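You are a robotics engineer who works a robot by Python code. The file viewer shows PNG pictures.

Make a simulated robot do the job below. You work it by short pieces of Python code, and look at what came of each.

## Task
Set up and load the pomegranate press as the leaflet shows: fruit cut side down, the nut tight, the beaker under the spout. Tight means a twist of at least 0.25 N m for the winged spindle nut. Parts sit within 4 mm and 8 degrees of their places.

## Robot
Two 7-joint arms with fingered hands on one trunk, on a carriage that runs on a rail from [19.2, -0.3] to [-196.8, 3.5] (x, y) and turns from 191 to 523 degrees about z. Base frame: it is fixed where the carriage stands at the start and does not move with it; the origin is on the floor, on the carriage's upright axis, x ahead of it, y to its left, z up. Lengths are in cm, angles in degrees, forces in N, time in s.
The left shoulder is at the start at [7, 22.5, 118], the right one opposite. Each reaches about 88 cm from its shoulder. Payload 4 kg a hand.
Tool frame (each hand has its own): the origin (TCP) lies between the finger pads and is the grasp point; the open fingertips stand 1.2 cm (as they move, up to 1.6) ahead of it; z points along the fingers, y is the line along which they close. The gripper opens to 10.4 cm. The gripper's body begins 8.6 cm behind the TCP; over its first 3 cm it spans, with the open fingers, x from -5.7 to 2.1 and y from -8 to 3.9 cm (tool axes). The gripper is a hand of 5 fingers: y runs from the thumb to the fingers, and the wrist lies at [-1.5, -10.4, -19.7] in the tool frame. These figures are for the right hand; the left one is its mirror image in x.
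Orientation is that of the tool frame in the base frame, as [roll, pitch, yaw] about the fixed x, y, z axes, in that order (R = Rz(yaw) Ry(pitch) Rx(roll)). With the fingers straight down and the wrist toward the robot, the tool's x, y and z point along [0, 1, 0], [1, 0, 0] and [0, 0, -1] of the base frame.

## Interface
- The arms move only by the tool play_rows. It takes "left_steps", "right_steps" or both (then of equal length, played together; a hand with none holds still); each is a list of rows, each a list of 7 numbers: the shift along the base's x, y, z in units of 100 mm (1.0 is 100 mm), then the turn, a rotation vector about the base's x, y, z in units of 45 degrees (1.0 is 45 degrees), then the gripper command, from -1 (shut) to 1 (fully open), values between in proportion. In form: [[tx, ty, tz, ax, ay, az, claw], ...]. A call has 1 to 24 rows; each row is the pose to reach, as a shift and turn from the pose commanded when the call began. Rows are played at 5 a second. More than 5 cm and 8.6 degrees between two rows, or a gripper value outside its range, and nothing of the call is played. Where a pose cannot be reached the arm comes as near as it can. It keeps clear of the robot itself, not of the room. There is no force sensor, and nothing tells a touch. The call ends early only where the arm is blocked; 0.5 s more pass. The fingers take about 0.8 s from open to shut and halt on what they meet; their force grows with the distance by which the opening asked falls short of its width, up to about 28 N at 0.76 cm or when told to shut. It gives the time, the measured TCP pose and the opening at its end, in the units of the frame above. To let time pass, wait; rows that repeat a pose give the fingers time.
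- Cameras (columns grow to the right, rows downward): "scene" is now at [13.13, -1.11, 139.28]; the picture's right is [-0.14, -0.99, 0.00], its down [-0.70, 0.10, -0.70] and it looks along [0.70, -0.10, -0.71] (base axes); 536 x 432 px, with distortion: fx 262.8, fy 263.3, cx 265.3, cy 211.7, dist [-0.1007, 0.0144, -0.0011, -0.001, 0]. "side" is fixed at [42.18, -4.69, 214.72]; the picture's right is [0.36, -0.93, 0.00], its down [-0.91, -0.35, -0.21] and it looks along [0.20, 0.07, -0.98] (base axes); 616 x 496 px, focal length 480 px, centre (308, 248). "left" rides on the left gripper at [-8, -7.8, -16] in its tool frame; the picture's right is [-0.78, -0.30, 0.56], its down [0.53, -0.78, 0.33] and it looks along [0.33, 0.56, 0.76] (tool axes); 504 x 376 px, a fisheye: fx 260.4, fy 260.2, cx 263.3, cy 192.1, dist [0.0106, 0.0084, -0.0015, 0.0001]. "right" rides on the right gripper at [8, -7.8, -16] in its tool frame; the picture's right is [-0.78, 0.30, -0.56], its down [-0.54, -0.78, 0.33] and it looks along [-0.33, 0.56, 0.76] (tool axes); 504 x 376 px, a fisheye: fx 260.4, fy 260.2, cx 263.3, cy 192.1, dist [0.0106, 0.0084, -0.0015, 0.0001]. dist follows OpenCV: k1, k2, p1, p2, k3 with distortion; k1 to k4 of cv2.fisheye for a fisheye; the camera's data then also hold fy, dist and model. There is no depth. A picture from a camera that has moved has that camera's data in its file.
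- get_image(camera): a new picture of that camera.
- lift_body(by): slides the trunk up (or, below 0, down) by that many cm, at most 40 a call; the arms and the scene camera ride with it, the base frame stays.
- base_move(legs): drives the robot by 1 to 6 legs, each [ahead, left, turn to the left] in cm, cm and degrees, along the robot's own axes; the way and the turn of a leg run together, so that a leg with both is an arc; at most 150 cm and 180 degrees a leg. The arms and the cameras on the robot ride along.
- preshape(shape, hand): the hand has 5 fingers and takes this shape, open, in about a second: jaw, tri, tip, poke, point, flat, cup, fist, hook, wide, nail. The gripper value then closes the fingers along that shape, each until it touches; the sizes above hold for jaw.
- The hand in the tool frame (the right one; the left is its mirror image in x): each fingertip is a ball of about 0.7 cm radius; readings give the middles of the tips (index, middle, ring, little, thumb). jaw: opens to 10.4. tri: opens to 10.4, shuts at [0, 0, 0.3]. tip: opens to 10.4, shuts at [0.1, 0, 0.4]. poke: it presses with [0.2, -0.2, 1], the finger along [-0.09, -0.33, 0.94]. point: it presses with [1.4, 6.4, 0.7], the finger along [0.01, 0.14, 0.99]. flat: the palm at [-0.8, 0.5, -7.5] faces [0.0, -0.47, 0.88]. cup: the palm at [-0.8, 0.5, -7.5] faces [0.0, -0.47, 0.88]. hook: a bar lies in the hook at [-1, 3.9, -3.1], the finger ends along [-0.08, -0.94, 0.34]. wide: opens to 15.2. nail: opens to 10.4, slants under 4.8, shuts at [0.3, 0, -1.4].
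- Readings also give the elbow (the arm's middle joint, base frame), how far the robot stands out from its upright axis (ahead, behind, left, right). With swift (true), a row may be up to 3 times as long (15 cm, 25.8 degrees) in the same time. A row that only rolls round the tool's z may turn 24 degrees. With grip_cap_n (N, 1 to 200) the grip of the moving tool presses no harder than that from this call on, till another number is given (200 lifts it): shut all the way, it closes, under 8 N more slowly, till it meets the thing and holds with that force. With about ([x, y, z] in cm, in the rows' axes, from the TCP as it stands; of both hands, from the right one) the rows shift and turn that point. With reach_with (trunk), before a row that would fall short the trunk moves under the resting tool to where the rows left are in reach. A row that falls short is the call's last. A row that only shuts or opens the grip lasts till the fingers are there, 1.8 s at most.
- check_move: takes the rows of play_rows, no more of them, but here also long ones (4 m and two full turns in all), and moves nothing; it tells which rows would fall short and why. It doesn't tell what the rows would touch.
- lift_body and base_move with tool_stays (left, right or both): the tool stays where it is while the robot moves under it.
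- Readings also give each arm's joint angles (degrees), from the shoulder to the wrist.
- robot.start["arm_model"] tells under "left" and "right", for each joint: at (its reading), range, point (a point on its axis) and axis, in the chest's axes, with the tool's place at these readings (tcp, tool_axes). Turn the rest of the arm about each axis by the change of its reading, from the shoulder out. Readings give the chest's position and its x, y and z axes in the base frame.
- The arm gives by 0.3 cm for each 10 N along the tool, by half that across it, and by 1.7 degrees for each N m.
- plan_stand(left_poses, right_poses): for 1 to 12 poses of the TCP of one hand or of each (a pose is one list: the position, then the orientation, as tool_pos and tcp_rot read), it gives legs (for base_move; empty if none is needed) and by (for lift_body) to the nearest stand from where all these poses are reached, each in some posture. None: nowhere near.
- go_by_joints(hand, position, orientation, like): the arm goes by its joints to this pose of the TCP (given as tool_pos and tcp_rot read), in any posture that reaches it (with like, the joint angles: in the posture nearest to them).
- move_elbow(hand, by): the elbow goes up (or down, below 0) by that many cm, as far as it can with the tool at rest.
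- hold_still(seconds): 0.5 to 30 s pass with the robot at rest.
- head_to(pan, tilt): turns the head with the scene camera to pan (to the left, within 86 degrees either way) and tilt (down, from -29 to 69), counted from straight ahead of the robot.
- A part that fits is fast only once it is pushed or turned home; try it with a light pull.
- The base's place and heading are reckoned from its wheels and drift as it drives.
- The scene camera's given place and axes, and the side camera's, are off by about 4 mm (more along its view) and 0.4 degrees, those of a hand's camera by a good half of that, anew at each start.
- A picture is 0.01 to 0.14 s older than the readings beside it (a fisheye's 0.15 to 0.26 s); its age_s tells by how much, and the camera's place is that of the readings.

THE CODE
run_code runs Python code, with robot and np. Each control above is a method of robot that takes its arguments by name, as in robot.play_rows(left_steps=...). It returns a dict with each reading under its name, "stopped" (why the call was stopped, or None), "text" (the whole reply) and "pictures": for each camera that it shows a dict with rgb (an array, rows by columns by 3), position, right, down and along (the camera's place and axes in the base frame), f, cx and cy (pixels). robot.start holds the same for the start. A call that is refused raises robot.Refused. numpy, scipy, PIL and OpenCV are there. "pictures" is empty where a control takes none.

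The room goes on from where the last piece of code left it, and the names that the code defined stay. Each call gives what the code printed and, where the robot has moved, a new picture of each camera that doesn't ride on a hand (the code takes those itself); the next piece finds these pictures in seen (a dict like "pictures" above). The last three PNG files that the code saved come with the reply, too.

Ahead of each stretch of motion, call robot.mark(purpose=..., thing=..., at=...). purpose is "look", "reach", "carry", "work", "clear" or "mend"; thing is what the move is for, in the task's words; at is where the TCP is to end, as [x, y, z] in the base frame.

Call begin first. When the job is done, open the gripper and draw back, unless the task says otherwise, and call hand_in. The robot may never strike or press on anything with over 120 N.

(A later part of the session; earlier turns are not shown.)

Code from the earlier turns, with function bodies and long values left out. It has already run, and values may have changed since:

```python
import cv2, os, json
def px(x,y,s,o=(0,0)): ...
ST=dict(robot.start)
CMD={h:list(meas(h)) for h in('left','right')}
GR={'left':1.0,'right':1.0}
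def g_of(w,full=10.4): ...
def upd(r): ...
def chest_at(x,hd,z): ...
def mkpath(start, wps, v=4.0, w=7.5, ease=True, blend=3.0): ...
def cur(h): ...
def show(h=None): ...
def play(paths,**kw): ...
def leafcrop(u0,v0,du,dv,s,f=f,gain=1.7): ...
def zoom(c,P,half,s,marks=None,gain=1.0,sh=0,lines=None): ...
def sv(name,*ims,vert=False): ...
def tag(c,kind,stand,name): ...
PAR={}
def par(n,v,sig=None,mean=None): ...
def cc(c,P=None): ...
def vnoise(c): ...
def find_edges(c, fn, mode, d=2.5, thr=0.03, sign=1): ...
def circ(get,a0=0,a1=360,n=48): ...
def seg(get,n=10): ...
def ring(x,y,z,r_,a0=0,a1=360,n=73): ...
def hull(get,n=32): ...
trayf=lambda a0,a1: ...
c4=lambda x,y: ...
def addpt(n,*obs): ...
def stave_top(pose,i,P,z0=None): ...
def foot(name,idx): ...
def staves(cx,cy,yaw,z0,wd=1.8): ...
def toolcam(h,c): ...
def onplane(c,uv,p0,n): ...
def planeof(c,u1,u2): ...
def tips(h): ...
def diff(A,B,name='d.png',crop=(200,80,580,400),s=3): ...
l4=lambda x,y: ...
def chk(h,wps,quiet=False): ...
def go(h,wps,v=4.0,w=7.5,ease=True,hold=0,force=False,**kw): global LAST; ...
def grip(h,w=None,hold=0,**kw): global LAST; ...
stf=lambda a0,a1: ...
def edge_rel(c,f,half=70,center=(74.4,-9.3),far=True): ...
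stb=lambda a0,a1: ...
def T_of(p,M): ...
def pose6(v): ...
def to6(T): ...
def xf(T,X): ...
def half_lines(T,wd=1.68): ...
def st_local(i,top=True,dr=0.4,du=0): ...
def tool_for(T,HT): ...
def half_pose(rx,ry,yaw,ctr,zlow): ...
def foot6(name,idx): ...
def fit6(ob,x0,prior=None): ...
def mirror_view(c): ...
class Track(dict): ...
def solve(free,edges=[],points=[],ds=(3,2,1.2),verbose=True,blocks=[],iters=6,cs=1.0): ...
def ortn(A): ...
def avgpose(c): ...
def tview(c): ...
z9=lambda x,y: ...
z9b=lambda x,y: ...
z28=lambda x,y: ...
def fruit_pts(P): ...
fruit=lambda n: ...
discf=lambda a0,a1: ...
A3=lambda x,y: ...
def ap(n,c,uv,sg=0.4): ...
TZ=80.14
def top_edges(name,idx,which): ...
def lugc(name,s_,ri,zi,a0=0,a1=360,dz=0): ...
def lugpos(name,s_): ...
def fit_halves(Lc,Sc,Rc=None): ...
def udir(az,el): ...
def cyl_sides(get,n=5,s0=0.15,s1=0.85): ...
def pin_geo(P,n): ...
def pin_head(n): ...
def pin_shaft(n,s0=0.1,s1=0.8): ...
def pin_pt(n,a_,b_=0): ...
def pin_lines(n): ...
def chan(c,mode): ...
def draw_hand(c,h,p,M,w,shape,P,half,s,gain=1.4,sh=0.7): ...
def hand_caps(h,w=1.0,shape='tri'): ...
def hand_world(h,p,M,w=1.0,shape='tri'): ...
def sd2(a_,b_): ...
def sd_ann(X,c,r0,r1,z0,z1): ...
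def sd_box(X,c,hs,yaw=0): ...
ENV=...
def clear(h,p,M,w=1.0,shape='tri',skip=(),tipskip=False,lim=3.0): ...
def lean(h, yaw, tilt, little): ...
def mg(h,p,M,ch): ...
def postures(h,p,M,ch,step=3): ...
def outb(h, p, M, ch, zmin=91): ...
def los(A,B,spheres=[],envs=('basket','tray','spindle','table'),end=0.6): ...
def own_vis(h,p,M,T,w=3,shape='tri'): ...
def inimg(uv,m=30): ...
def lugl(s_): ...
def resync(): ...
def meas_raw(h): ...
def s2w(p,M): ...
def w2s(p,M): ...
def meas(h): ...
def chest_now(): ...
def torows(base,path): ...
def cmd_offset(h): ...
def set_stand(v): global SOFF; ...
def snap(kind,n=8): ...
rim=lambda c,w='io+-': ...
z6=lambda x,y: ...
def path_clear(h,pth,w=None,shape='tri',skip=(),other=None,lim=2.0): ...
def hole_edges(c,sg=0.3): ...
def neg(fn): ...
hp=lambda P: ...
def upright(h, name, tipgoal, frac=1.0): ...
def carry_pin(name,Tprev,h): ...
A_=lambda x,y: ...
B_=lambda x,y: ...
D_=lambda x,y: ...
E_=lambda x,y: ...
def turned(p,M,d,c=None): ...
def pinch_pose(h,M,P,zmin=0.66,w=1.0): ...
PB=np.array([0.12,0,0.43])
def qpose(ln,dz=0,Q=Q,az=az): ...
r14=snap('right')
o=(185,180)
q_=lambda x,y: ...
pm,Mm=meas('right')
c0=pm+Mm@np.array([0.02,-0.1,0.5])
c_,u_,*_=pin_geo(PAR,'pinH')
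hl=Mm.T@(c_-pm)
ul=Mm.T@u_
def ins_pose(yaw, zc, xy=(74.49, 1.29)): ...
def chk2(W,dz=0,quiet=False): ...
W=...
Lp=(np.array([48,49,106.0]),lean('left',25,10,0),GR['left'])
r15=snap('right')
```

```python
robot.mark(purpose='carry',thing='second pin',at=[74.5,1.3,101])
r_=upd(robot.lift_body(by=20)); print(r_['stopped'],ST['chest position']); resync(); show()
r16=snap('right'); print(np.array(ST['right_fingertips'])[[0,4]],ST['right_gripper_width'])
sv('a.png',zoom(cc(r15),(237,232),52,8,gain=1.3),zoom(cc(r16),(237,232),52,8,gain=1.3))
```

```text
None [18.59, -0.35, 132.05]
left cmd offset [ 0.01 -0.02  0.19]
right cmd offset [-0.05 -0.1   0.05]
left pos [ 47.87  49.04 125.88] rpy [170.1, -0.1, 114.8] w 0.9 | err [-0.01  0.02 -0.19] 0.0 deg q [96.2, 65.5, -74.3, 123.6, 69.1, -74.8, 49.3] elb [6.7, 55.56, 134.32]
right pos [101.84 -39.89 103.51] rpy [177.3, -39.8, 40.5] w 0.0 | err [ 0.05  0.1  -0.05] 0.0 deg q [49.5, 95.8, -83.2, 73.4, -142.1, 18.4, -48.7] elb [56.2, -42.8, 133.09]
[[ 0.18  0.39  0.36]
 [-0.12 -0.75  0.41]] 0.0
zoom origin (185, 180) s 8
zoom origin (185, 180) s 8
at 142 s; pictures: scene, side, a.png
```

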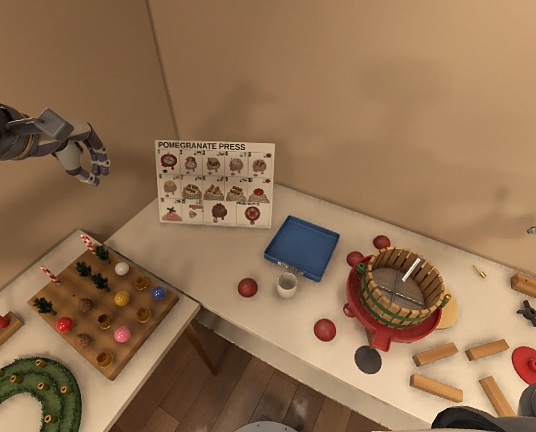

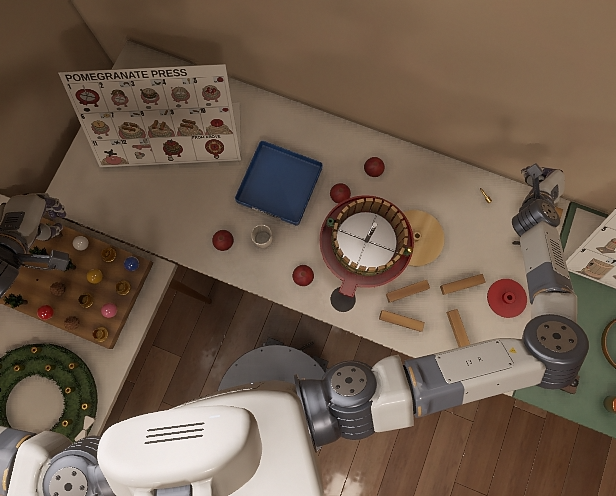

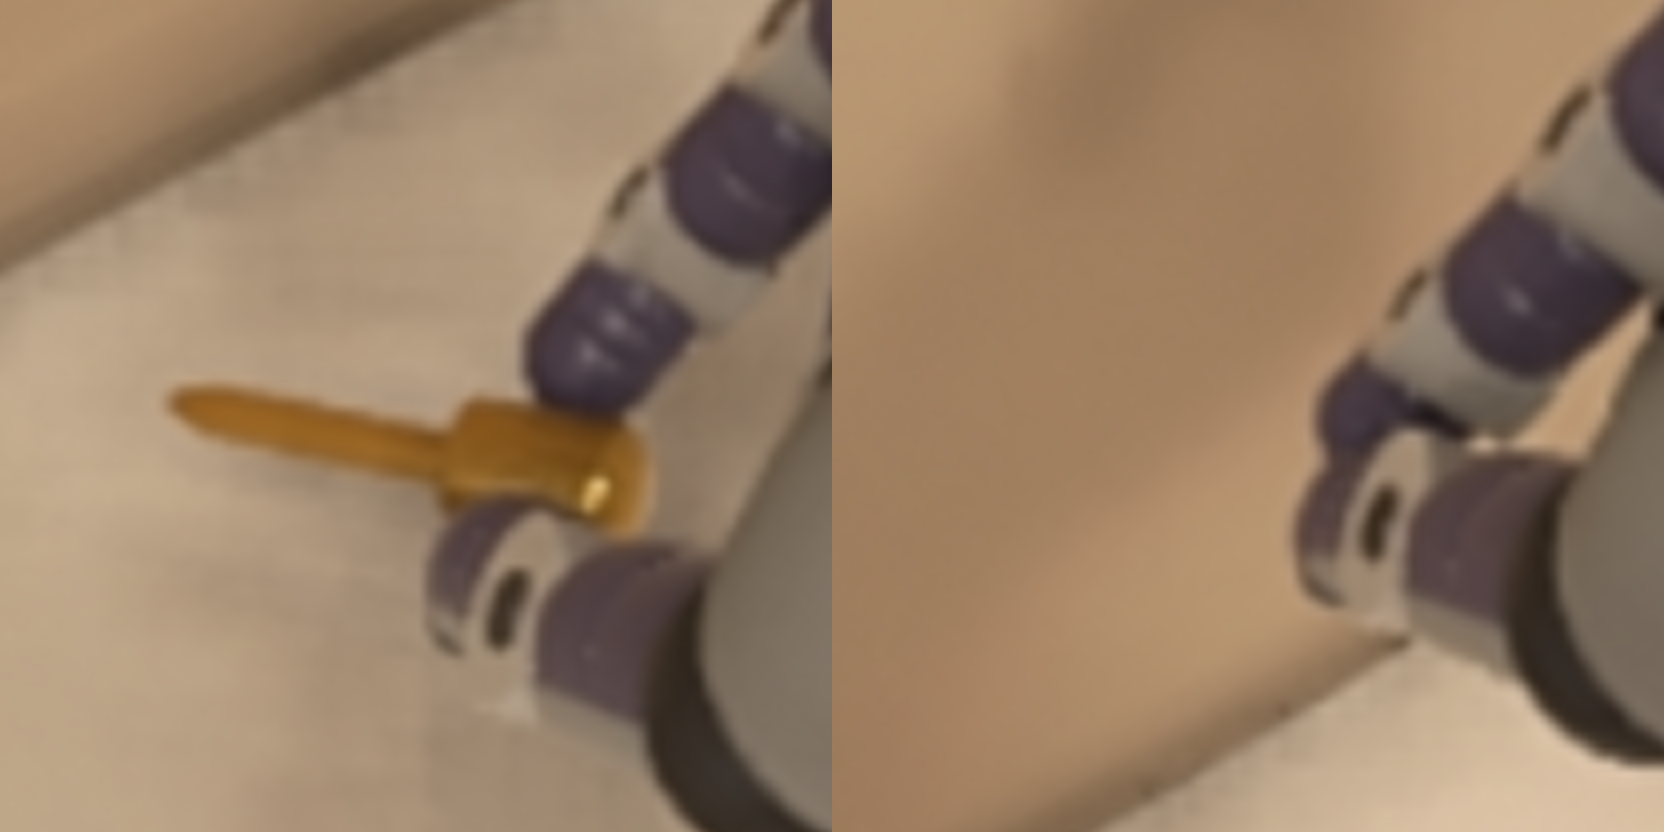

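```python
d16=snap('side'); s16=snap('scene')
sv('a.png',zoom(cc(d16),(486,195),20,20,gain=1.3),zoom(cc(s16),(480,270),20,20,gain=1.3))
sv('b.png',cv2.resize(r16['rgb'],None,fx=2,fy=2,interpolation=cv2.INTER_CUBIC))
for hd in [35.4,20,5,-10]:
  for z in [112,122,132,142]:
    print(hd,z,[ (lambda o:None if o is None else o[0])(outb('right',np.array([74.49,1.29,96.6]),lean('right',yw,0,-76),chest_at(18.4,hd,z))) for yw in (0,12,24,36,50,70,90)])
for yw in (0,12,20,28,36,50,70,90): print(yw,[clear('right',np.array([74.49,1.29,zz])-lean('right',yw,0,-76)@PB,lean('right',yw,0,-76),1.0,'tip',lim=2,skip=('lugs',)) for zz in (96.4,98.5)])
```

```text
zoom origin (466, 175) s 20
zoom origin (460, 250) s 20
35.4 112 [None, None, None, None, None, None, None]
35.4 122 [None, None, None, None, None, None, None]
35.4 132 [1, 1, 1, 0, 0, None, 20]
35.4 142 [5, 4, 4, 4, None, None, 34]
20 112 [None, None, None, None, 0, None, None]
20 122 [3, 0, None, 2, 3, None, None]
20 132 [3, 5, 4, 5, 1, None, 14]
20 142 [8, 7, 8, 5, None, None, 32]
5 112 [None, None, None, 1, None, None, None]
5 122 [1, 4, 7, 10, 4, None, None]
5 132 [1, 5, 7, 8, 2, None, 7]
5 142 [None, 0, 5, 3, None, None, 30]
-10 112 [None, None, 3, 8, 0, None, None]
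-10 122 [None, None, 1, 3, 4, None, None]
-10 132 [None, None, None, 0, None, None, 15]
-10 142 [None, None, None, None, None, None, 28]
0 [{'basket': 0.72, 'hoop': 0.61}, {'basket': 0.74}]
12 [{'basket': 0.51, 'hoop': 0.65}, {'basket': 0.64}]
20 [{'basket': 0.33, 'hoop': 0.53}, {'basket': 0.49}]
28 [{'basket': 0.15, 'hoop': 0.42}, {'basket': 0.34}]
36 [{'basket': -0.02, 'hoop': 0.34}, {'basket': 0.2}]
50 [{'basket': -0.29, 'hoop': 0.26}, {'basket': 0.02}]
70 [{'basket': -0.65, 'hoop': 0.24}, {'basket': -0.11}]
90 [{'basket': -1.64, 'hoop': 0.24}, {'basket': -0.12}]
at 142 s; pictures: a.png, b.png
```

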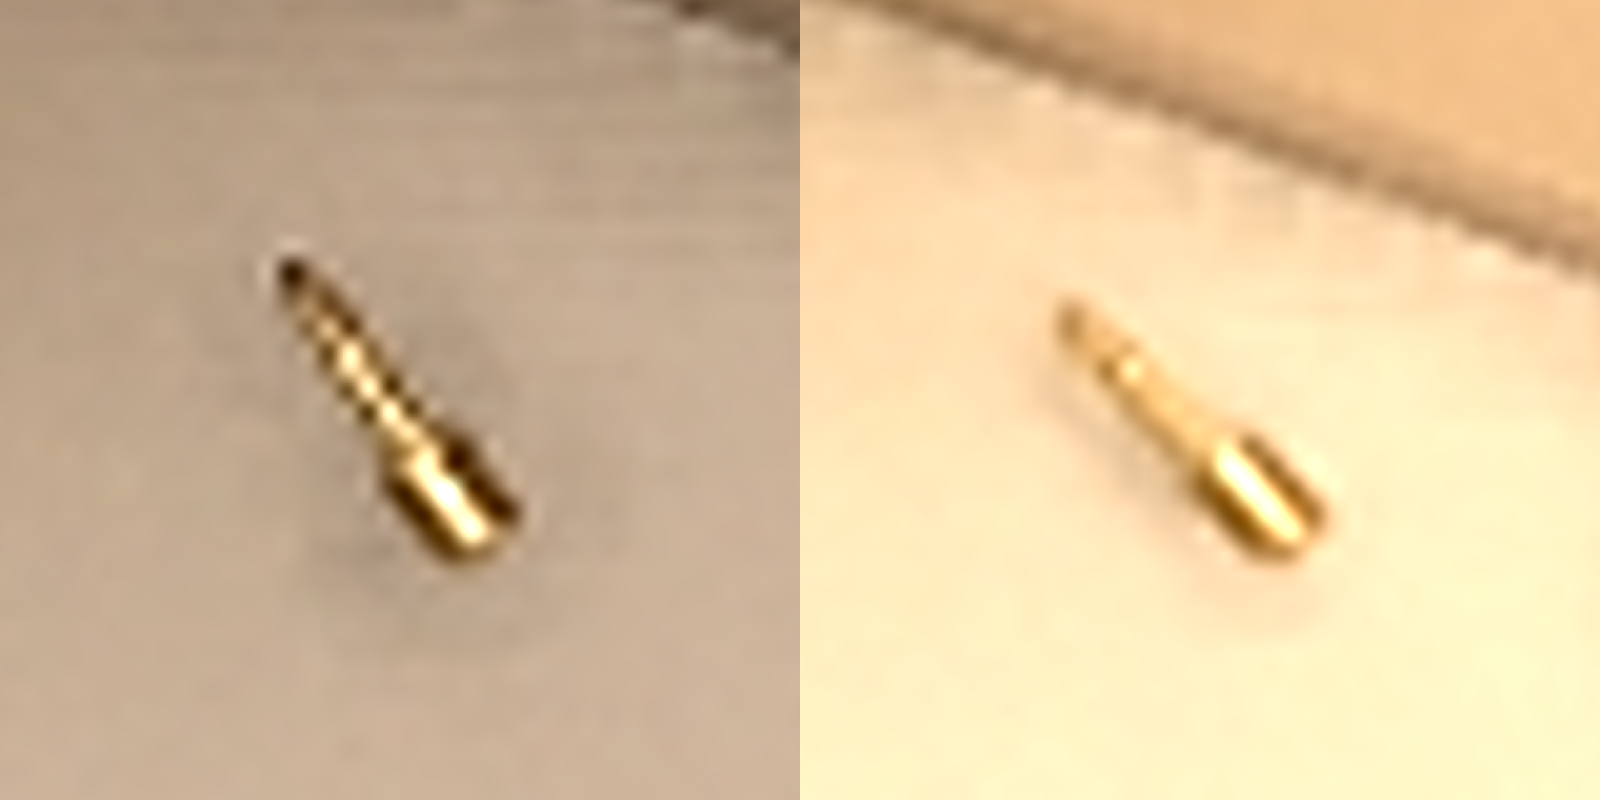

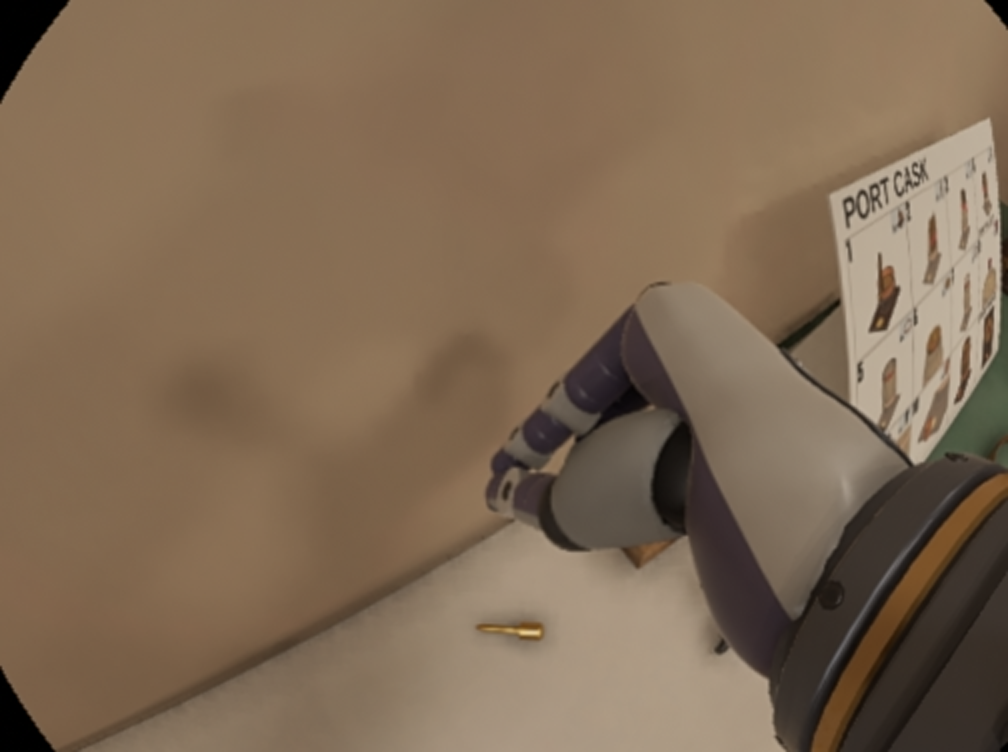

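```python
o1=(466,175); o2=(460,250)
par('pin2',[101.5,-38.5,80.82,50,-5.7],[3,3,.03,30,.5])
solve(['pin2'],[],[(d16,pin_pt('pin2',1,1),px(285,262,20,o1),.6),(d16,pin_pt('pin2',0,0),px(453,495,20,o1),.4),(r16,pin_pt('pin2',1,1),px(477,628,2,(0,0)),.8),(r16,pin_pt('pin2',0,0),px(531,631,2,(0,0)),.6)])
P=PAR['pin2'][:3].copy(); az=PAR['pin2'][3]
m0=lambda o:None if o is None else o[0]
Mg=lean('right',az-90,3,0); print('right pick',[(z,m0(outb('right',P+[0,0,.4],Mg,chest_at(18.5,35.4,z)))) for z in (112,116,120,124)])
print('left insert, yaw -20,-10,0,10,20,35')
for hd in [35.4,20,5,-10,-25]:
  for z in [108,114,120,126]:
    print(hd,z,[[ m0(outb('left',np.array([74.49,1.29,96.6]),lean('left',yw,0,ln),chest_at(18.4,hd,z))) for yw in (-20,-10,0,10,20)] for ln in (76,84)])
```

```text
pin2 [101.1  -38.9   80.82  50.73  -5.7 ] +- [0.07 0.07 0.03 1.83 0.5 ]
points Si109:0.4 Si109:0.1 Ri108:0.3 Ri108:0.3
right pick [(112, 40), (116, 41), (120, 41), (124, 43)]
left insert, yaw -20,-10,0,10,20,35
35.4 108 [[14, 20, 24, 26, 26], [13, 19, 24, 26, 26]]
35.4 114 [[12, 19, 23, 25, 25], [10, 17, 23, 25, 25]]
35.4 120 [[9, 17, 22, 24, 25], [6, 15, 20, 24, 24]]
35.4 126 [[1, 13, 19, 22, 23], [None, 10, 17, 20, 21]]
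20 108 [[36, 42, 46, 41, 36], [34, 40, 45, 42, 25]]
20 114 [[35, 41, 45, 45, 39], [32, 38, 43, 43, 38]]
20 120 [[32, 38, 43, 44, 40], [30, 35, 39, 42, 39]]
20 126 [[29, 34, 39, 41, 39], [26, 31, 35, 38, 35]]
5 108 [[51, 42, 34, 28, 23], [35, 44, 36, 29, 19]]
5 114 [[52, 46, 38, 31, 27], [48, 48, 40, 33, 29]]
5 120 [[50, 51, 43, 37, 32], [45, 50, 46, 40, 35]]
5 126 [[46, 50, 50, 44, 40], [42, 45, 48, 48, 43]]
-10 108 [[38, 29, 22, 16, 11], [36, 31, 23, 17, 12]]
-10 114 [[41, 33, 26, 20, 15], [44, 35, 28, 22, 17]]
-10 120 [[47, 38, 31, 26, 21], [50, 42, 35, 29, 24]]
-10 126 [[54, 46, 39, 33, 29], [50, 50, 43, 37, 33]]
-25 108 [[28, 20, 13, 6, 1], [29, 21, 14, 8, 3]]
-25 114 [[31, 24, 17, 11, 6], [34, 26, 19, 13, 9]]
-25 120 [[37, 29, 23, 17, 13], [40, 33, 26, 20, 16]]
-25 126 [[44, 37, 30, 25, 21], [48, 41, 35, 29, 25]]
at 142 s; pictures: none, as the robot has not moved
```

```python
print('right pick',[(z,outb('right',P+[0,0,.4],Mg,chest_at(18.5,35.4,z))) for z in (124,128,132)])
print('left insert 132',[ m0(outb('left',np.array([74.49,1.29,96.6]),lean('left',yw,0,80),chest_at(18.4,35.4,132))) for yw in (-10,0,10,20)])
for z in [122,127,132]:
  ch=chest_at(18.5,35.4,z); res=[]
  for x in (57,60,63,66,70):
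    for y in (-9,8,11,14,22,37,42):
      for yw in (-20,0,20,40,60):
        M_=lean('right',yw,3,0); p_=np.array([x,y,81.25])
        cr=clear('right',p_,M_,2.2,'tip',skip=('table',),lim=3); cl=clear('left',p_,M_,2.2,'tip',skip=('table',),lim=3)
        pts_=p_+np.outer(np.linspace(-1,4.5,6),M_[:,0]); pts_[:,2]=80.8; dp=min(f_(pts_).min() for n,f_ in ENV.items() if n!='table')
        c_=min([3,dp]+list(cr.values())+list(cl.values()))
        if c_<1.5: continue
        a1,a2=m0(outb('right',p_,M_,ch)),m0(outb('left',p_,M_,ch))
        if a1 is not None and a2 is not None: res.append((min(a1,a2),a1,a2,x,y,yw,round(c_,1)))
  res.sort(reverse=True); print(z,res[:12])
```

```text
right pick [(124, (43, [60, 72, -99, 49, -120, 37, -98], [64, -34, 118])), (128, (38, [58, 66, -105, 40, -115, 31, -97], [65, -32, 119])), (132, (23, [56, 56, -122, 26, -91, 23, -104], [66, -27, 120]))]
left insert 132 [2, 13, 17, 19]
122 [(31, 31, 33, 70, 42, 60, 3), (29, 29, 39, 66, 42, 60, 3), (27, 27, 41, 70, 37, 20, 3), (27, 27, 30, 70, 37, 60, 3), (26, 26, 40, 70, 42, 40, 3), (26, 26, 38, 63, 42, 60, 3), (25, 25, 47, 66, 37, 20, 3), (25, 25, 36, 70, 37, 40, 3), (24, 24, 49, 63, 37, 20, 3), (24, 24, 46, 66, 42, 40, 3), (24, 24, 36, 60, 42, 60, 3), (23, 23, 48, 63, 42, 40, 3)]
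127 [(28, 28, 30, 70, 42, 60, 3), (25, 25, 37, 66, 42, 60, 3), (24, 24, 39, 70, 37, 20, 3), (23, 23, 45, 66, 37, 20, 3), (23, 23, 37, 70, 42, 40, 3), (23, 23, 27, 70, 37, 60, 3), (22, 22, 50, 63, 37, 20, 3), (22, 22, 40, 63, 42, 60, 3), (22, 22, 39, 57, 22, 0, 3), (22, 22, 34, 70, 37, 40, 3), (21, 21, 44, 66, 42, 40, 3), (20, 20, 49, 60, 37, 20, 3)]
132 [(24, 24, 26, 70, 42, 60, 3), (23, 23, 34, 66, 42, 60, 3), (21, 21, 36, 70, 37, 20, 3), (20, 20, 48, 57, 22, -20, np.float64(1.9)), (20, 20, 46, 57, 22, 0, 3), (20, 20, 42, 66, 37, 20, 3), (20, 20, 39, 63, 42, 60, 3), (20, 20, 23, 70, 37, 60, 3), (19, 19, 47, 63, 37, 20, 3), (19, 19, 39, 57, 14, -20, 2.4), (19, 19, 33, 70, 42, 40, 3), (19, 19, 31, 70, 37, 40, 3)]
at 142 s; pictures: none, as the robot has not moved
```

```python
robot.mark(purpose='mend',thing='second pin',at=[101.1,-38.9,81])
r_=upd(robot.preshape(shape='nail',hand='right')); GR['right']=1.0; print(r_['stopped'],np.array(ST['right_fingertips']))
r_=upd(robot.lift_body(by=-8)); print(r_['stopped'],ST['chest position']); resync()
Mg=lean('right',az-90,1,0); pre=P*[1,1,0]+[0,0,83.3]-Mg@np.array([0.2,0,0]); g23=g_of(2.3)
print(path_clear('right',mkpath(cur('right'),[(pre,Mg,g23)]),None,'tip',lim=3))
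go('right',[(pre+[0,0,3],lean('right',az-90,1,6),g23),(pre,Mg,g23,2.0)],hold=1)
r17=snap('right'); print(r17['tips'],tips('right')[[0,4]])
sv('a.png',zoom(cc(r17),P+[1,1,1],60,8,lines=pin_lines('pin2'),gain=1.3,marks=tips('right')[[0,4]]))
```

```text
None [[-0.03  5.29  0.36]
 [-0.84 -0.44 -4.75]
 [-2.52 -0.63 -5.7 ]
 [-3.58 -0.71 -6.27]
 [-0.03 -5.61  0.23]]
None [18.47, -0.41, 124.42]
left cmd offset [ 0.03 -0.02 -0.  ]
right cmd offset [ 0.13  0.16 -0.17]
{'table': (2.09, 6)}
right pos [100.88 -39.19  83.43] rpy [178.8, 0.1, 50.4] w 2.45 | err [-0.09 -0.13  0.13] 0.3 deg q [49.6, 74.4, -78.5, 50.9, -122.3, 42.9, -105.2] elb [63.2, -35.52, 117.47]
[[ 0.38  1.76 -1.53]
 [-0.94 -0.43 -4.88]
 [-2.46 -0.62 -5.65]
 [-3.61 -0.8  -6.27]
 [ 0.27 -1.98 -1.63]] [[102.46 -39.99  85.  ]
 [ 99.5  -37.7   85.02]]
zoom origin (169, 169) s 8
at 147 s; pictures: scene, side, a.png
```

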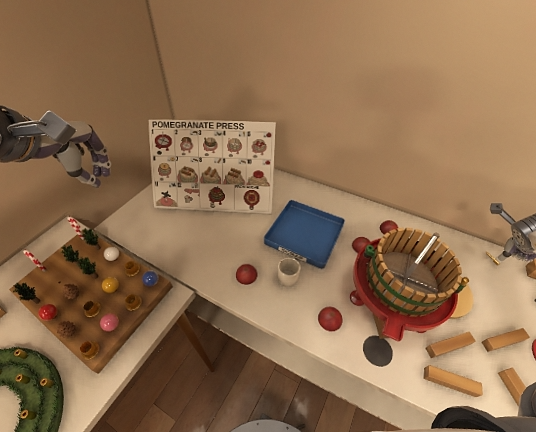

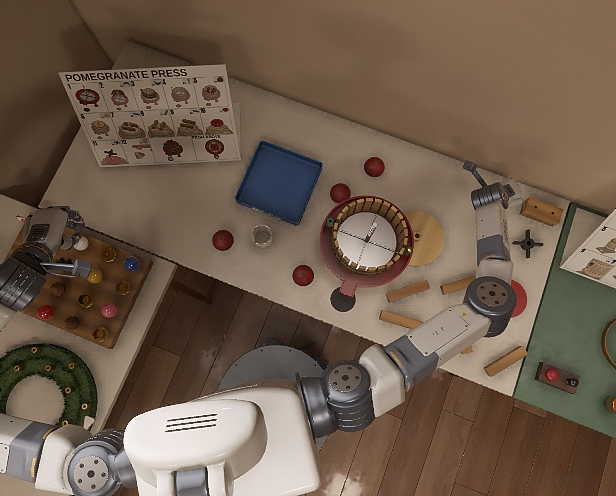

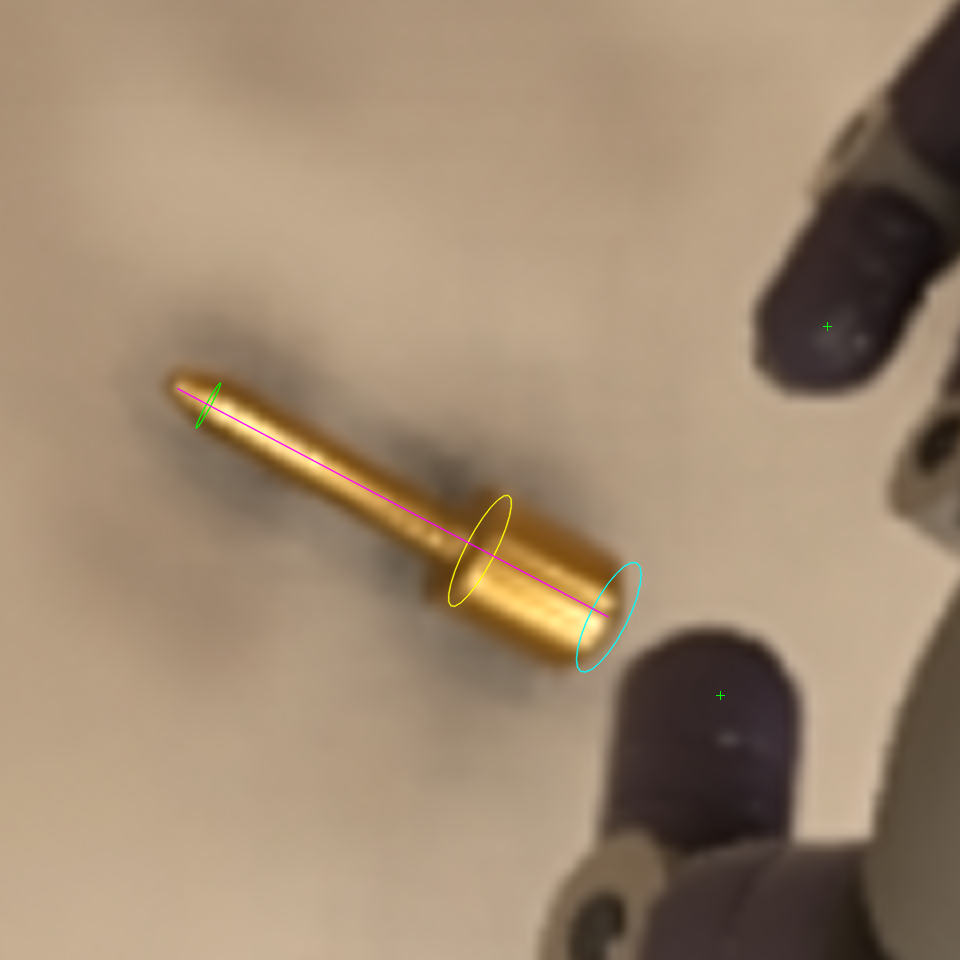

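```python
o=(169,169); q_=lambda x,y:px(x,y,8,o)
par('pin2',PAR['pin2'],[.5,.5,.03,4,.5])
solve(['pin2'],[(r17,pin_head('pin2'),'rgb'),(r17,pin_shaft('pin2'),'rgb')],[(r17,pin_pt('pin2',1,1),q_(170,381),1.0),(r17,pin_pt('pin2',1,0),q_(468,547),0.6),(r17,pin_pt('pin2',-1,0),q_(588,612),0.6)],ds=(2.5,1.5))
P=PAR['pin2'][:3].copy(); az=PAR['pin2'][3]; NB=np.array([0.32,-0.05,-1.57])
Mg=lean('right',az-90,1,0); pg=np.array([P[0],P[1],TZ+0.62])-Mg@NB; print(pg)
go('right',[(pg+[0,0,1.0],Mg,g23,1.6),(pg,Mg,g23,0.6)],hold=1)
r18=snap('right'); print(r18['tips'][[0,4]],tips('right')[[0,4]])
sv('a.png',zoom(cc(r18),P+[.5,.5,0],60,8,lines=pin_lines('pin2'),gain=1.5,marks=tips('right')[[0,4]]))
```

```text
pin2 [101.2  -38.75  80.82  47.44  -5.66] +- [0.03 0.04 0.03 0.65 0.5 ]
edges Ri111:5/0.22 Ri111:8/0.25
points Ri111:2.5 Ri111:0.9 Ri111:0.6
[101.04 -39.04  79.19]
right pos [101.1  -39.01  79.28] rpy [178.9, 0.0, 46.9] w 2.3 | err [0.07 0.02 0.09] 0.4 deg q [47.4, 67.7, -78.9, 41.5, -121.8, 40.7, -103.1] elb [64.16, -33.07, 114.63]
[[ 0.3   1.92 -1.43]
 [ 0.22 -1.95 -1.51]] [[102.69 -40.08  80.75]
 [ 99.8  -37.51  80.75]]
zoom origin (198, 165) s 8
at 149 s; pictures: scene, side, a.png
```

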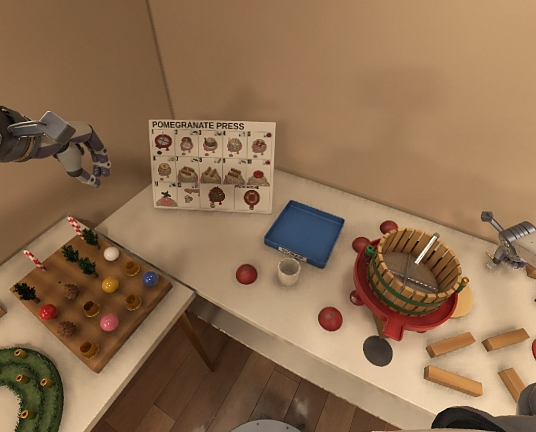

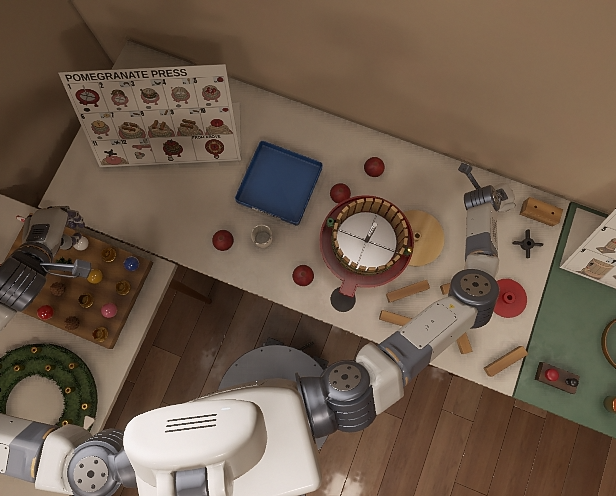

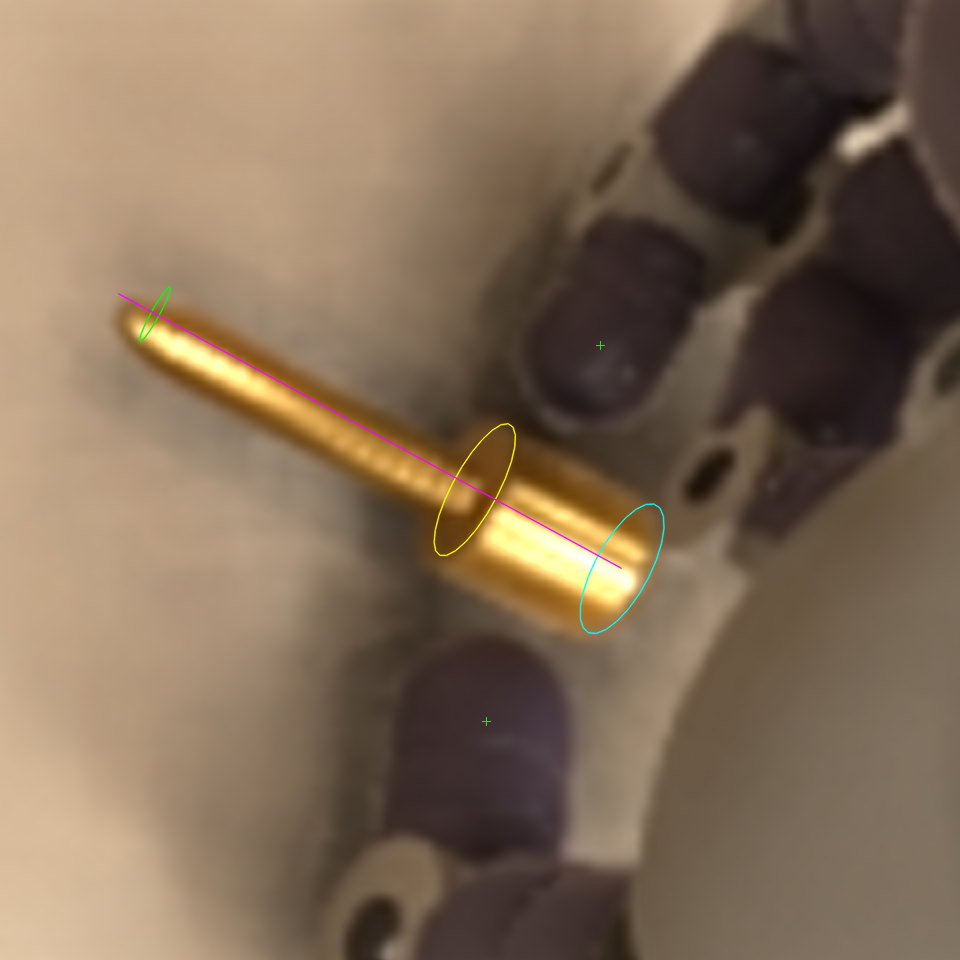

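```python
p0,M0,g0=cur('right'); p1=p0+[-0.05,0.02,-0.14]
play({'right':[(p1,M0,g23),(p1,M0,-1),(p1,M0,-1)]},grip_cap_n=5); print(np.array(ST['right_fingertips'])[[0,4]],tips('right')[[0,4]])
r19=snap('right')
robot.mark(purpose='carry',thing='second pin',at=[57,22,79.3])
play({'right':[(p1+[0,0,0.8*i],M0,-1) for i in (1,2,3,3)]}); print(np.array(ST['right_fingertips'])[[0,4]])
r20=snap('right')
sv('a.png',zoom(cc(r19),(255,227),52,8,gain=1.4),zoom(cc(r20),(255,227),52,8,gain=1.4))
```

```text
right pos [100.88 -39.19  79.33] rpy [178.9, 0.0, 46.9] w 1.2 | err [-0.1  -0.17  0.28] 0.4 deg q [47.2, 67.8, -78.9, 41.7, -122.0, 40.6, -102.7] elb [64.01, -33.25, 114.57]
[[ 0.32  1.22 -1.37]
 [ 0.19 -1.52 -1.46]] [[101.98 -39.76  80.72]
 [ 99.88 -37.99  80.76]]
right pos [100.83 -38.99  81.48] rpy [178.9, 0.0, 46.9] w 0.93 | err [-0.15  0.03  0.03] 0.4 deg q [48.7, 71.3, -78.6, 46.9, -122.9, 43.4, -102.1] elb [63.56, -34.66, 116.33]
[[ 0.31  1.08 -1.42]
 [ 0.2  -1.41 -1.54]]
zoom origin (203, 175) s 8
zoom origin (203, 175) s 8
at 152 s; pictures: scene, side, a.png
```

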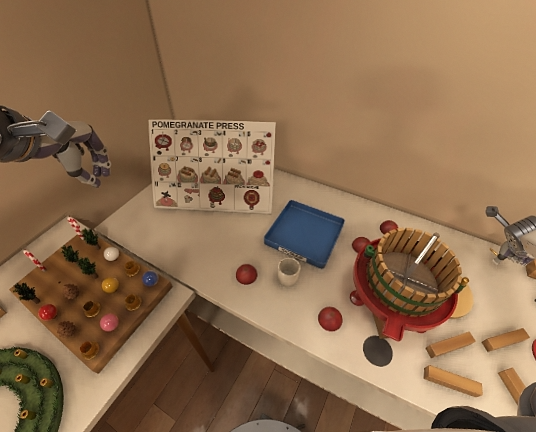

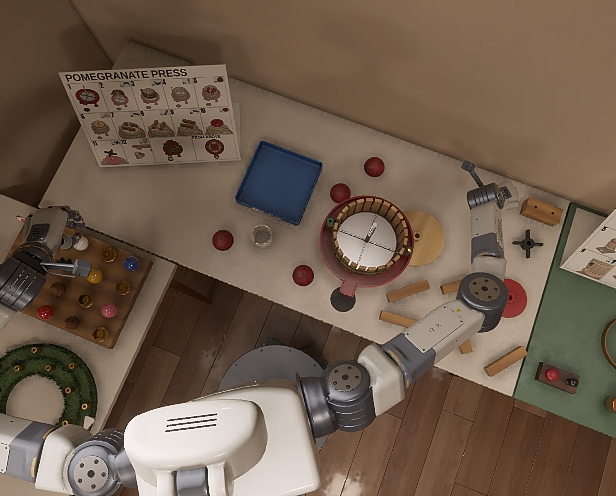

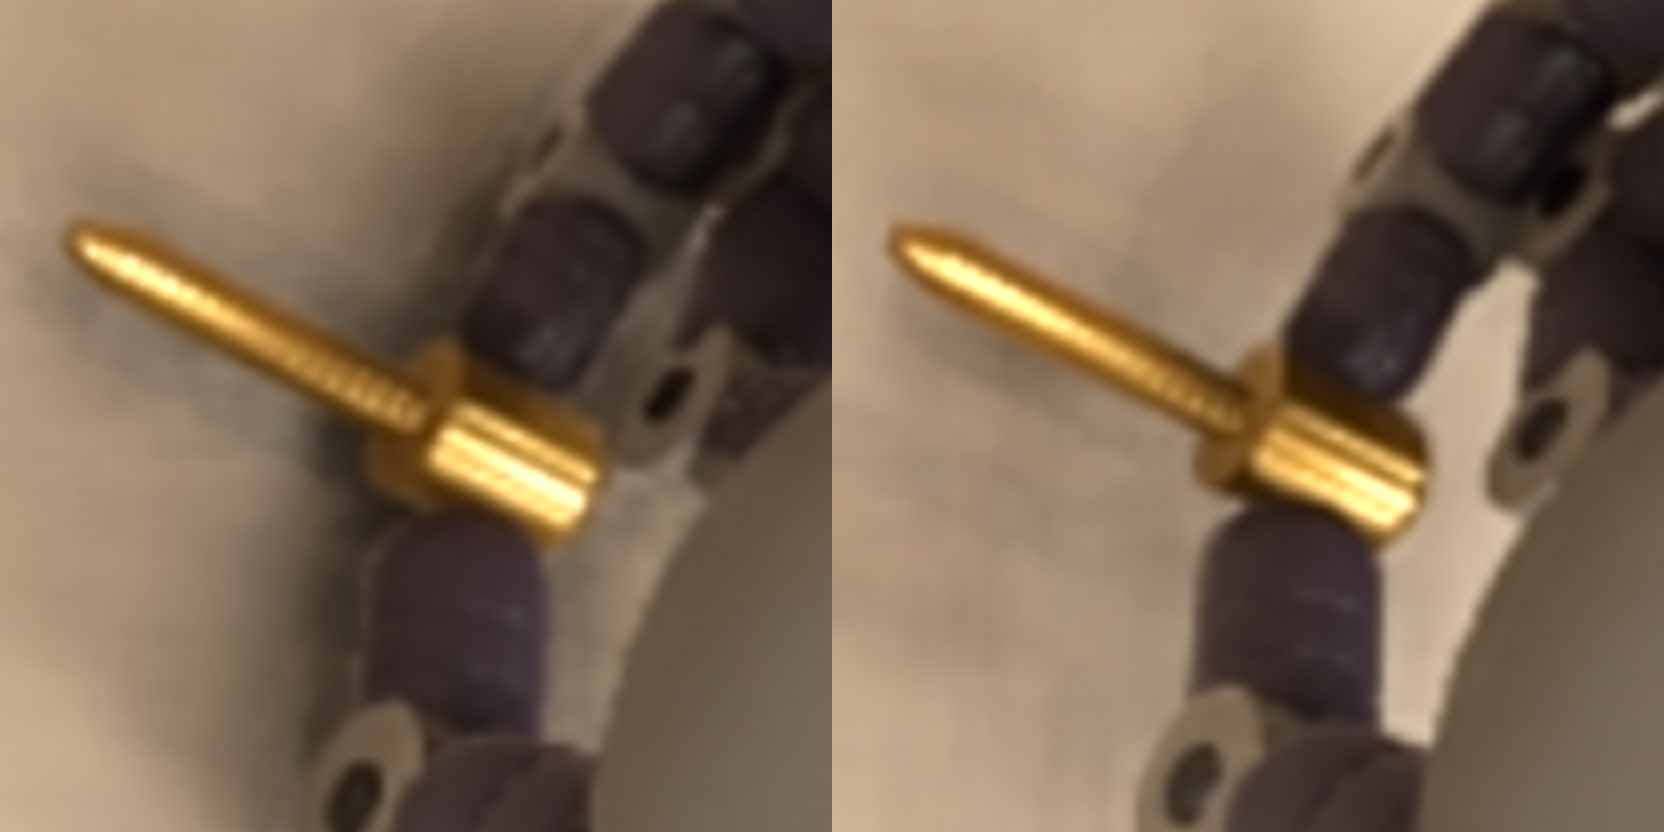

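```python
D=np.array([57.3,21.5]); Md=lean('right',0,1,0); pdn=np.array([*D,0])-Md@np.array([0.28,-0.1,0]); pdn[2]=79.33
W=[(np.array([98,-26,92.0]),lean('right',-28,3,0),-1),(np.array([92,-7,103.0]),lean('right',-5,4,0),-1),(np.array([76,14,101.0]),lean('right',8,3,0),-1),(pdn+[1.5,-0.5,10],Md,-1),(pdn+[0,0,2.0],Md,-1,2.5)]
print(chk('right',W+[(pdn,Md,-1)]))
for w_ in W+[(pdn,Md)]: print(outb('right',w_[0],w_[1],chest_now()))
print(path_clear('right',mkpath(cur('right'),W),1.0,'tip',lim=5))
go('right',W[:1],v=3.2,hold=1)
r21=snap('right'); print(r21['tips'][[0,4]])
sv('a.png',zoom(cc(r20),(255,227),52,8,gain=1.4),zoom(cc(r21),(255,227),52,8,gain=1.4))
```

```text
every row is in reach
True
(31, [79, 82, -100, 83, -132, 58, -95], [62, -38, 123])
(34, [98, 76, -104, 105, -130, 72, -102], [64, -35, 125])
(26, [100, 47, -110, 117, -130, 84, -76], [71, -20, 128])
(23, [93, 13, -122, 115, -125, 91, -34], [68, 0, 125])
(22, [80, 10, -124, 107, -135, 91, -33], [67, 1, 118])
(22, [78, 10, -125, 104, -137, 90, -33], [66, 1, 116])
{'table': (0.11, 26), 'beaker': (2.49, 24), 'fD': (4.47, 26)}
right pos [ 97.9  -25.89  91.92] rpy [176.9, -0.2, 61.6] w 0.93 | err [-0.1   0.11 -0.08] 0.3 deg q [56.3, 82.2, -74.3, 83.3, -134.6, 59.8, -97.2] elb [61.39, -38.51, 121.23]
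[[ 0.31  1.08 -1.42]
 [ 0.2  -1.41 -1.54]]
zoom origin (203, 175) s 8
zoom origin (203, 175) s 8
at 154 s; pictures: scene, side, a.png
```

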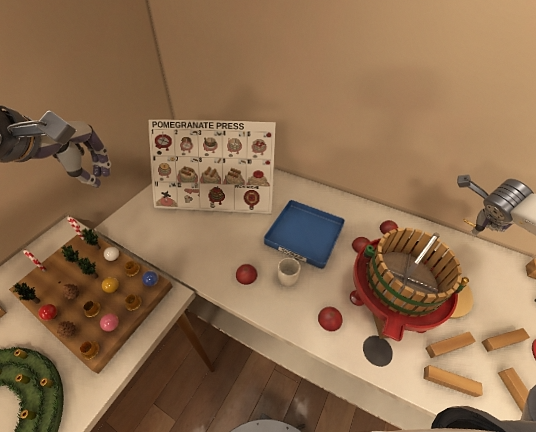

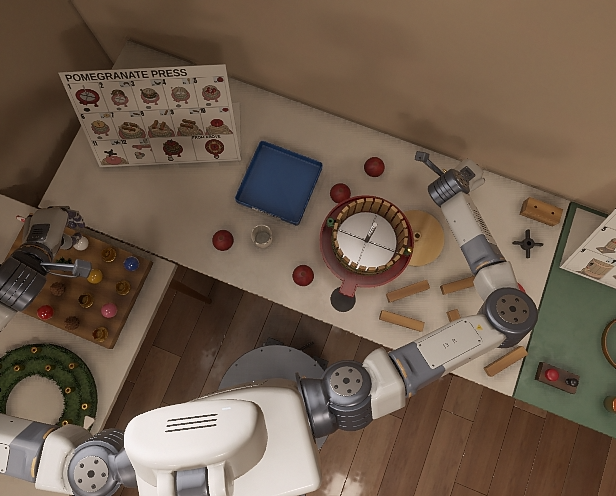

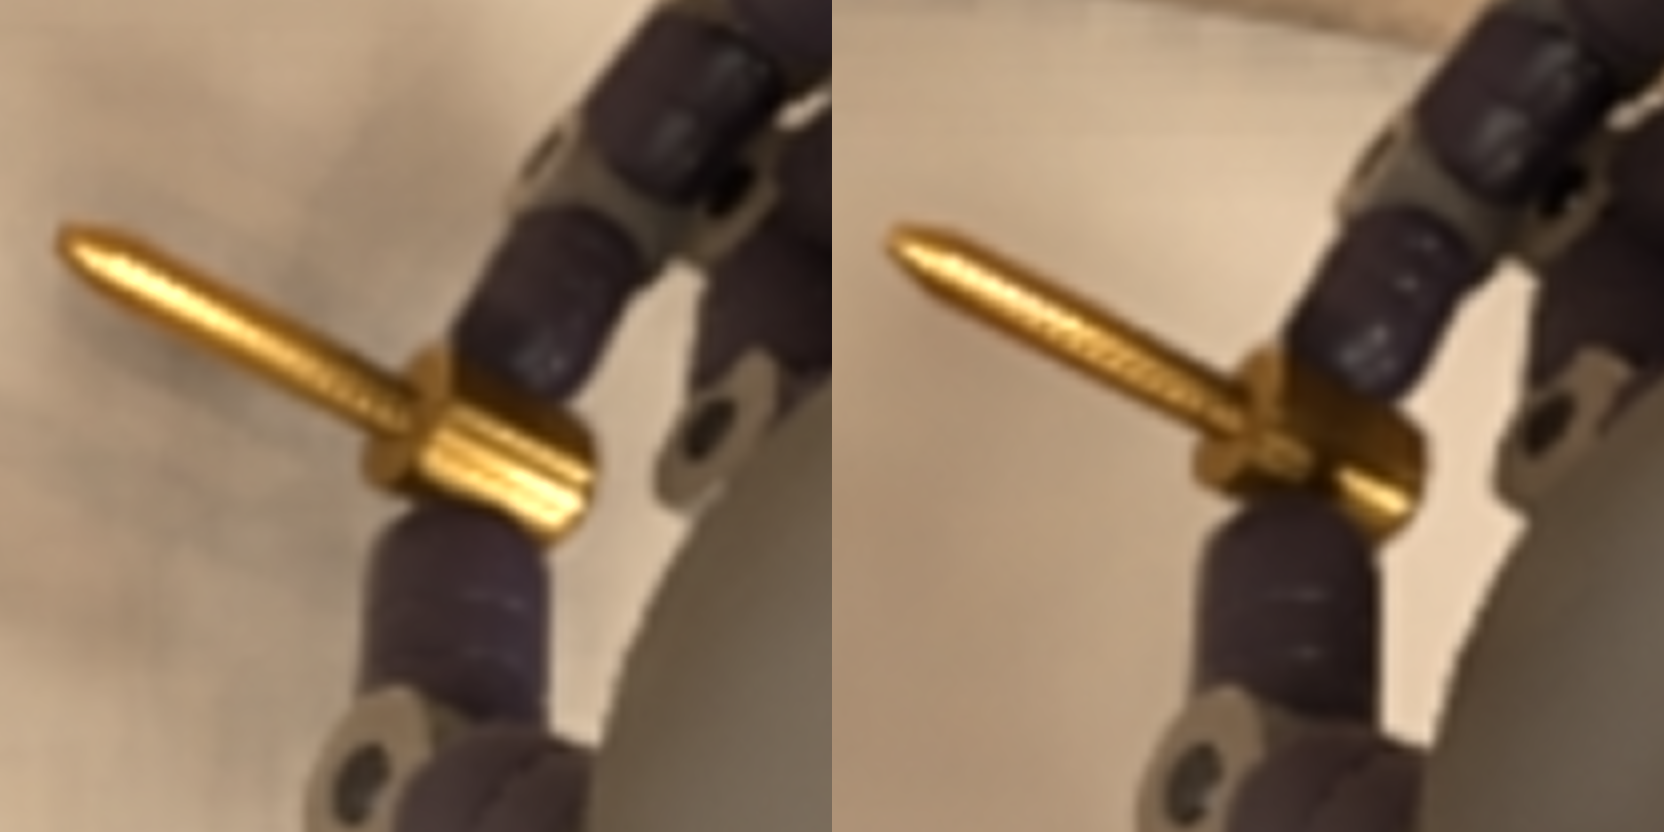

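```python
go('right',W[1:]+[(pdn+[0,0,0.02],Md,-1,0.8)],v=4.5,hold=1)
r22=snap('right'); print(r22['tips'][[0,4]],tips('right')[[0,4]])
sv('a.png',zoom(cc(r21),(255,227),52,8,gain=1.4),zoom(cc(r22),(255,227),52,8,gain=1.4))
```

```text
right pos [57.5  21.38 79.41] rpy [179.2, 0.0, 89.9] w 0.94 | err [0.1  0.16 0.06] 0.2 deg q [73.6, 12.6, -119.3, 104.3, -140.5, 93.5, -37.2] elb [66.35, -0.69, 113.65]
[[ 0.31  1.08 -1.42]
 [ 0.2  -1.41 -1.54]] [[58.56 21.69 80.84]
 [56.07 21.57 80.93]]
zoom origin (203, 175) s 8
zoom origin (203, 175) s 8
at 159 s; pictures: scene, side, a.png
```

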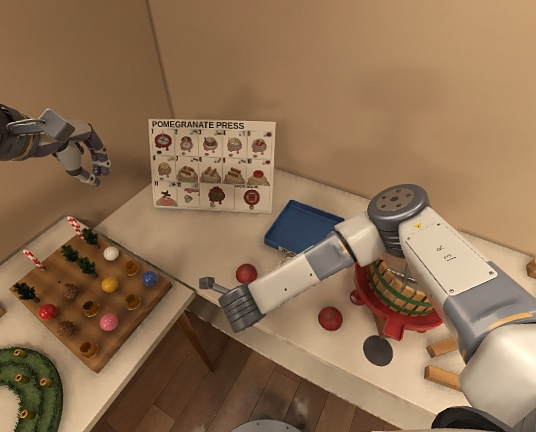

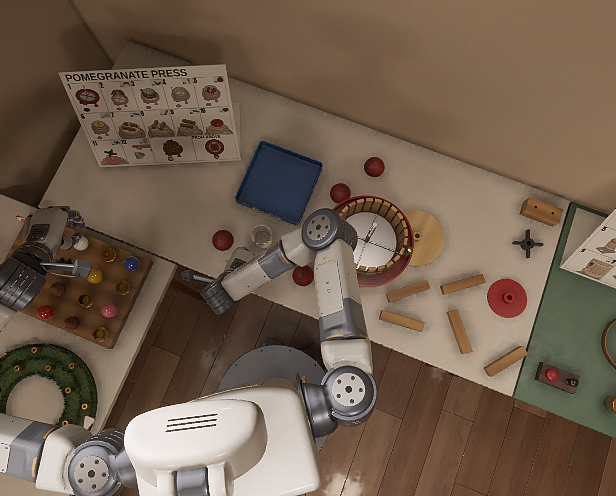

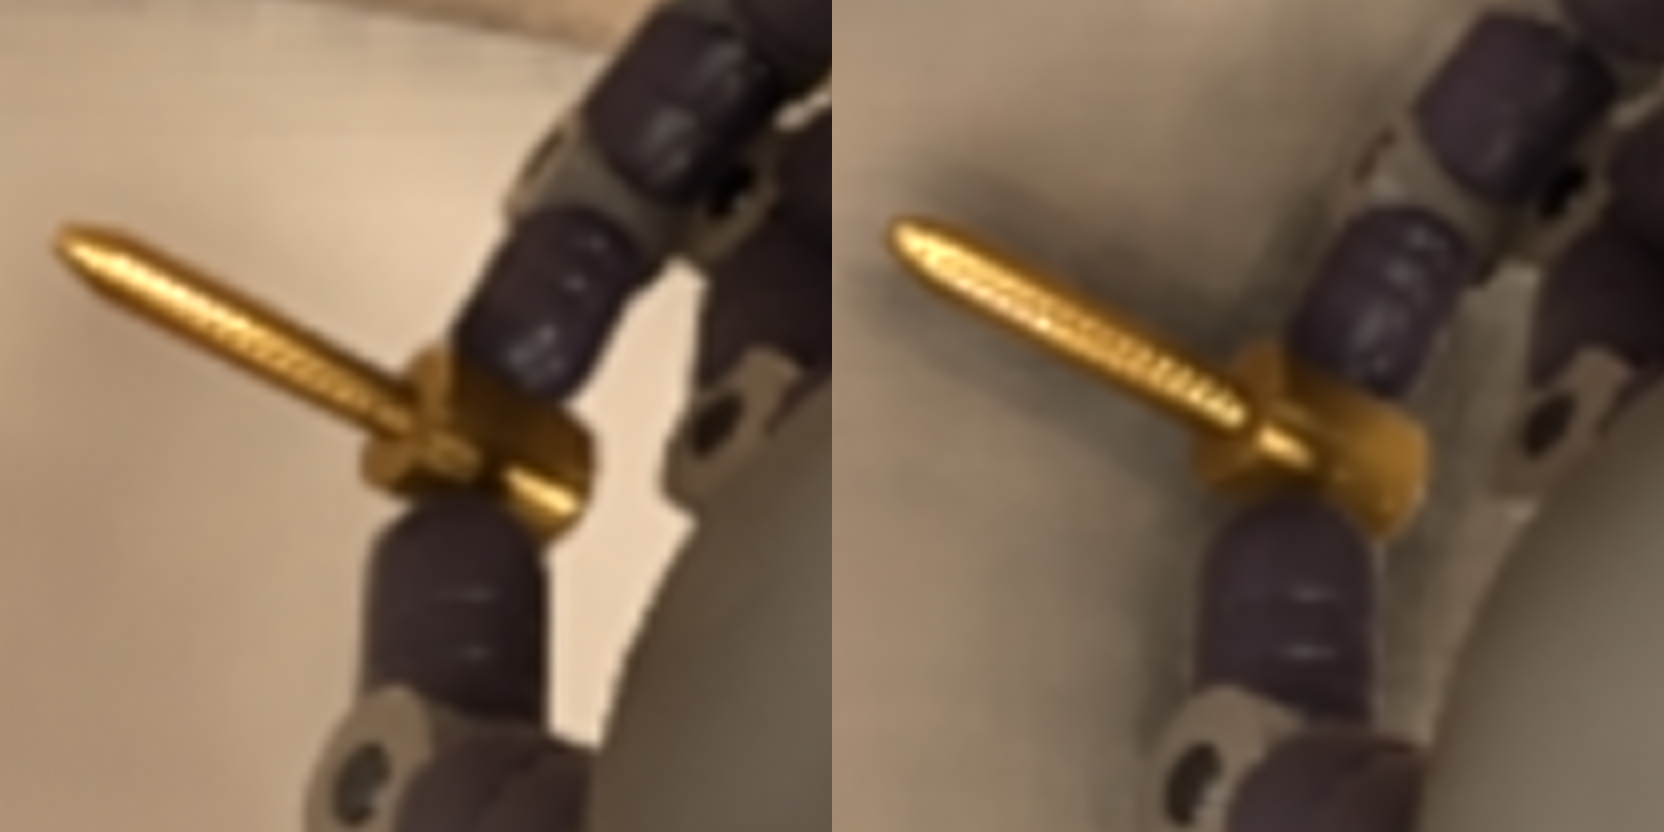

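```python
p0,M0,g0=cur('right')
up=np.array([59.0,19.5,104.0]); Mu=lean('right',20,6,-4)
robot.mark(purpose='clear',thing='second pin',at=up.tolist())
W=[(p0+[0,0,2.5],M0,g23,1.2),(p0+[0,0,9],M0,g23),(up,Mu,g23)]
assert chk('right',W)
play({'right':[(p0+[0,0,-0.05],M0,g_of(1.7)),(p0,M0,g23),(p0,M0,g23)]+mkpath((p0,M0,g23),W,4.5)})
d23=snap('side'); r23=snap('right'); l23=snap('left')
sv('a.png',zoom(cc(d23),[57.3,23,80.6],30,13,gain=1.3),zoom(cc(r23),[57.3,23,80.6],50,8,gain=1.3))
for hd in [10,0,-10,-20]:
    print(hd,[(z,m0(outb('left',np.array([57.2,21.4,79.3]),lean('left',0,1,0),chest_at(18.5,hd,z)))) for z in (112,118,124)])
```

```text
every row is in reach
right pos [ 59.08  19.43 104.11] rpy [174.1, 3.6, 109.0] w 2.31 | err [ 0.08 -0.07  0.11] 0.6 deg q [104.9, 23.9, -107.1, 130.5, -121.2, 99.0, -58.4] elb [69.19, -6.36, 131.72]
zoom origin (205, 233) s 13
zoom origin (85, 215) s 8
10 [(112, 7), (118, 13), (124, 21)]
0 [(112, 0), (118, 7), (124, 16)]
-10 [(112, None), (118, 2), (124, 11)]
-20 [(112, None), (118, None), (124, 8)]
at 162 s; pictures: scene, side, a.png
```

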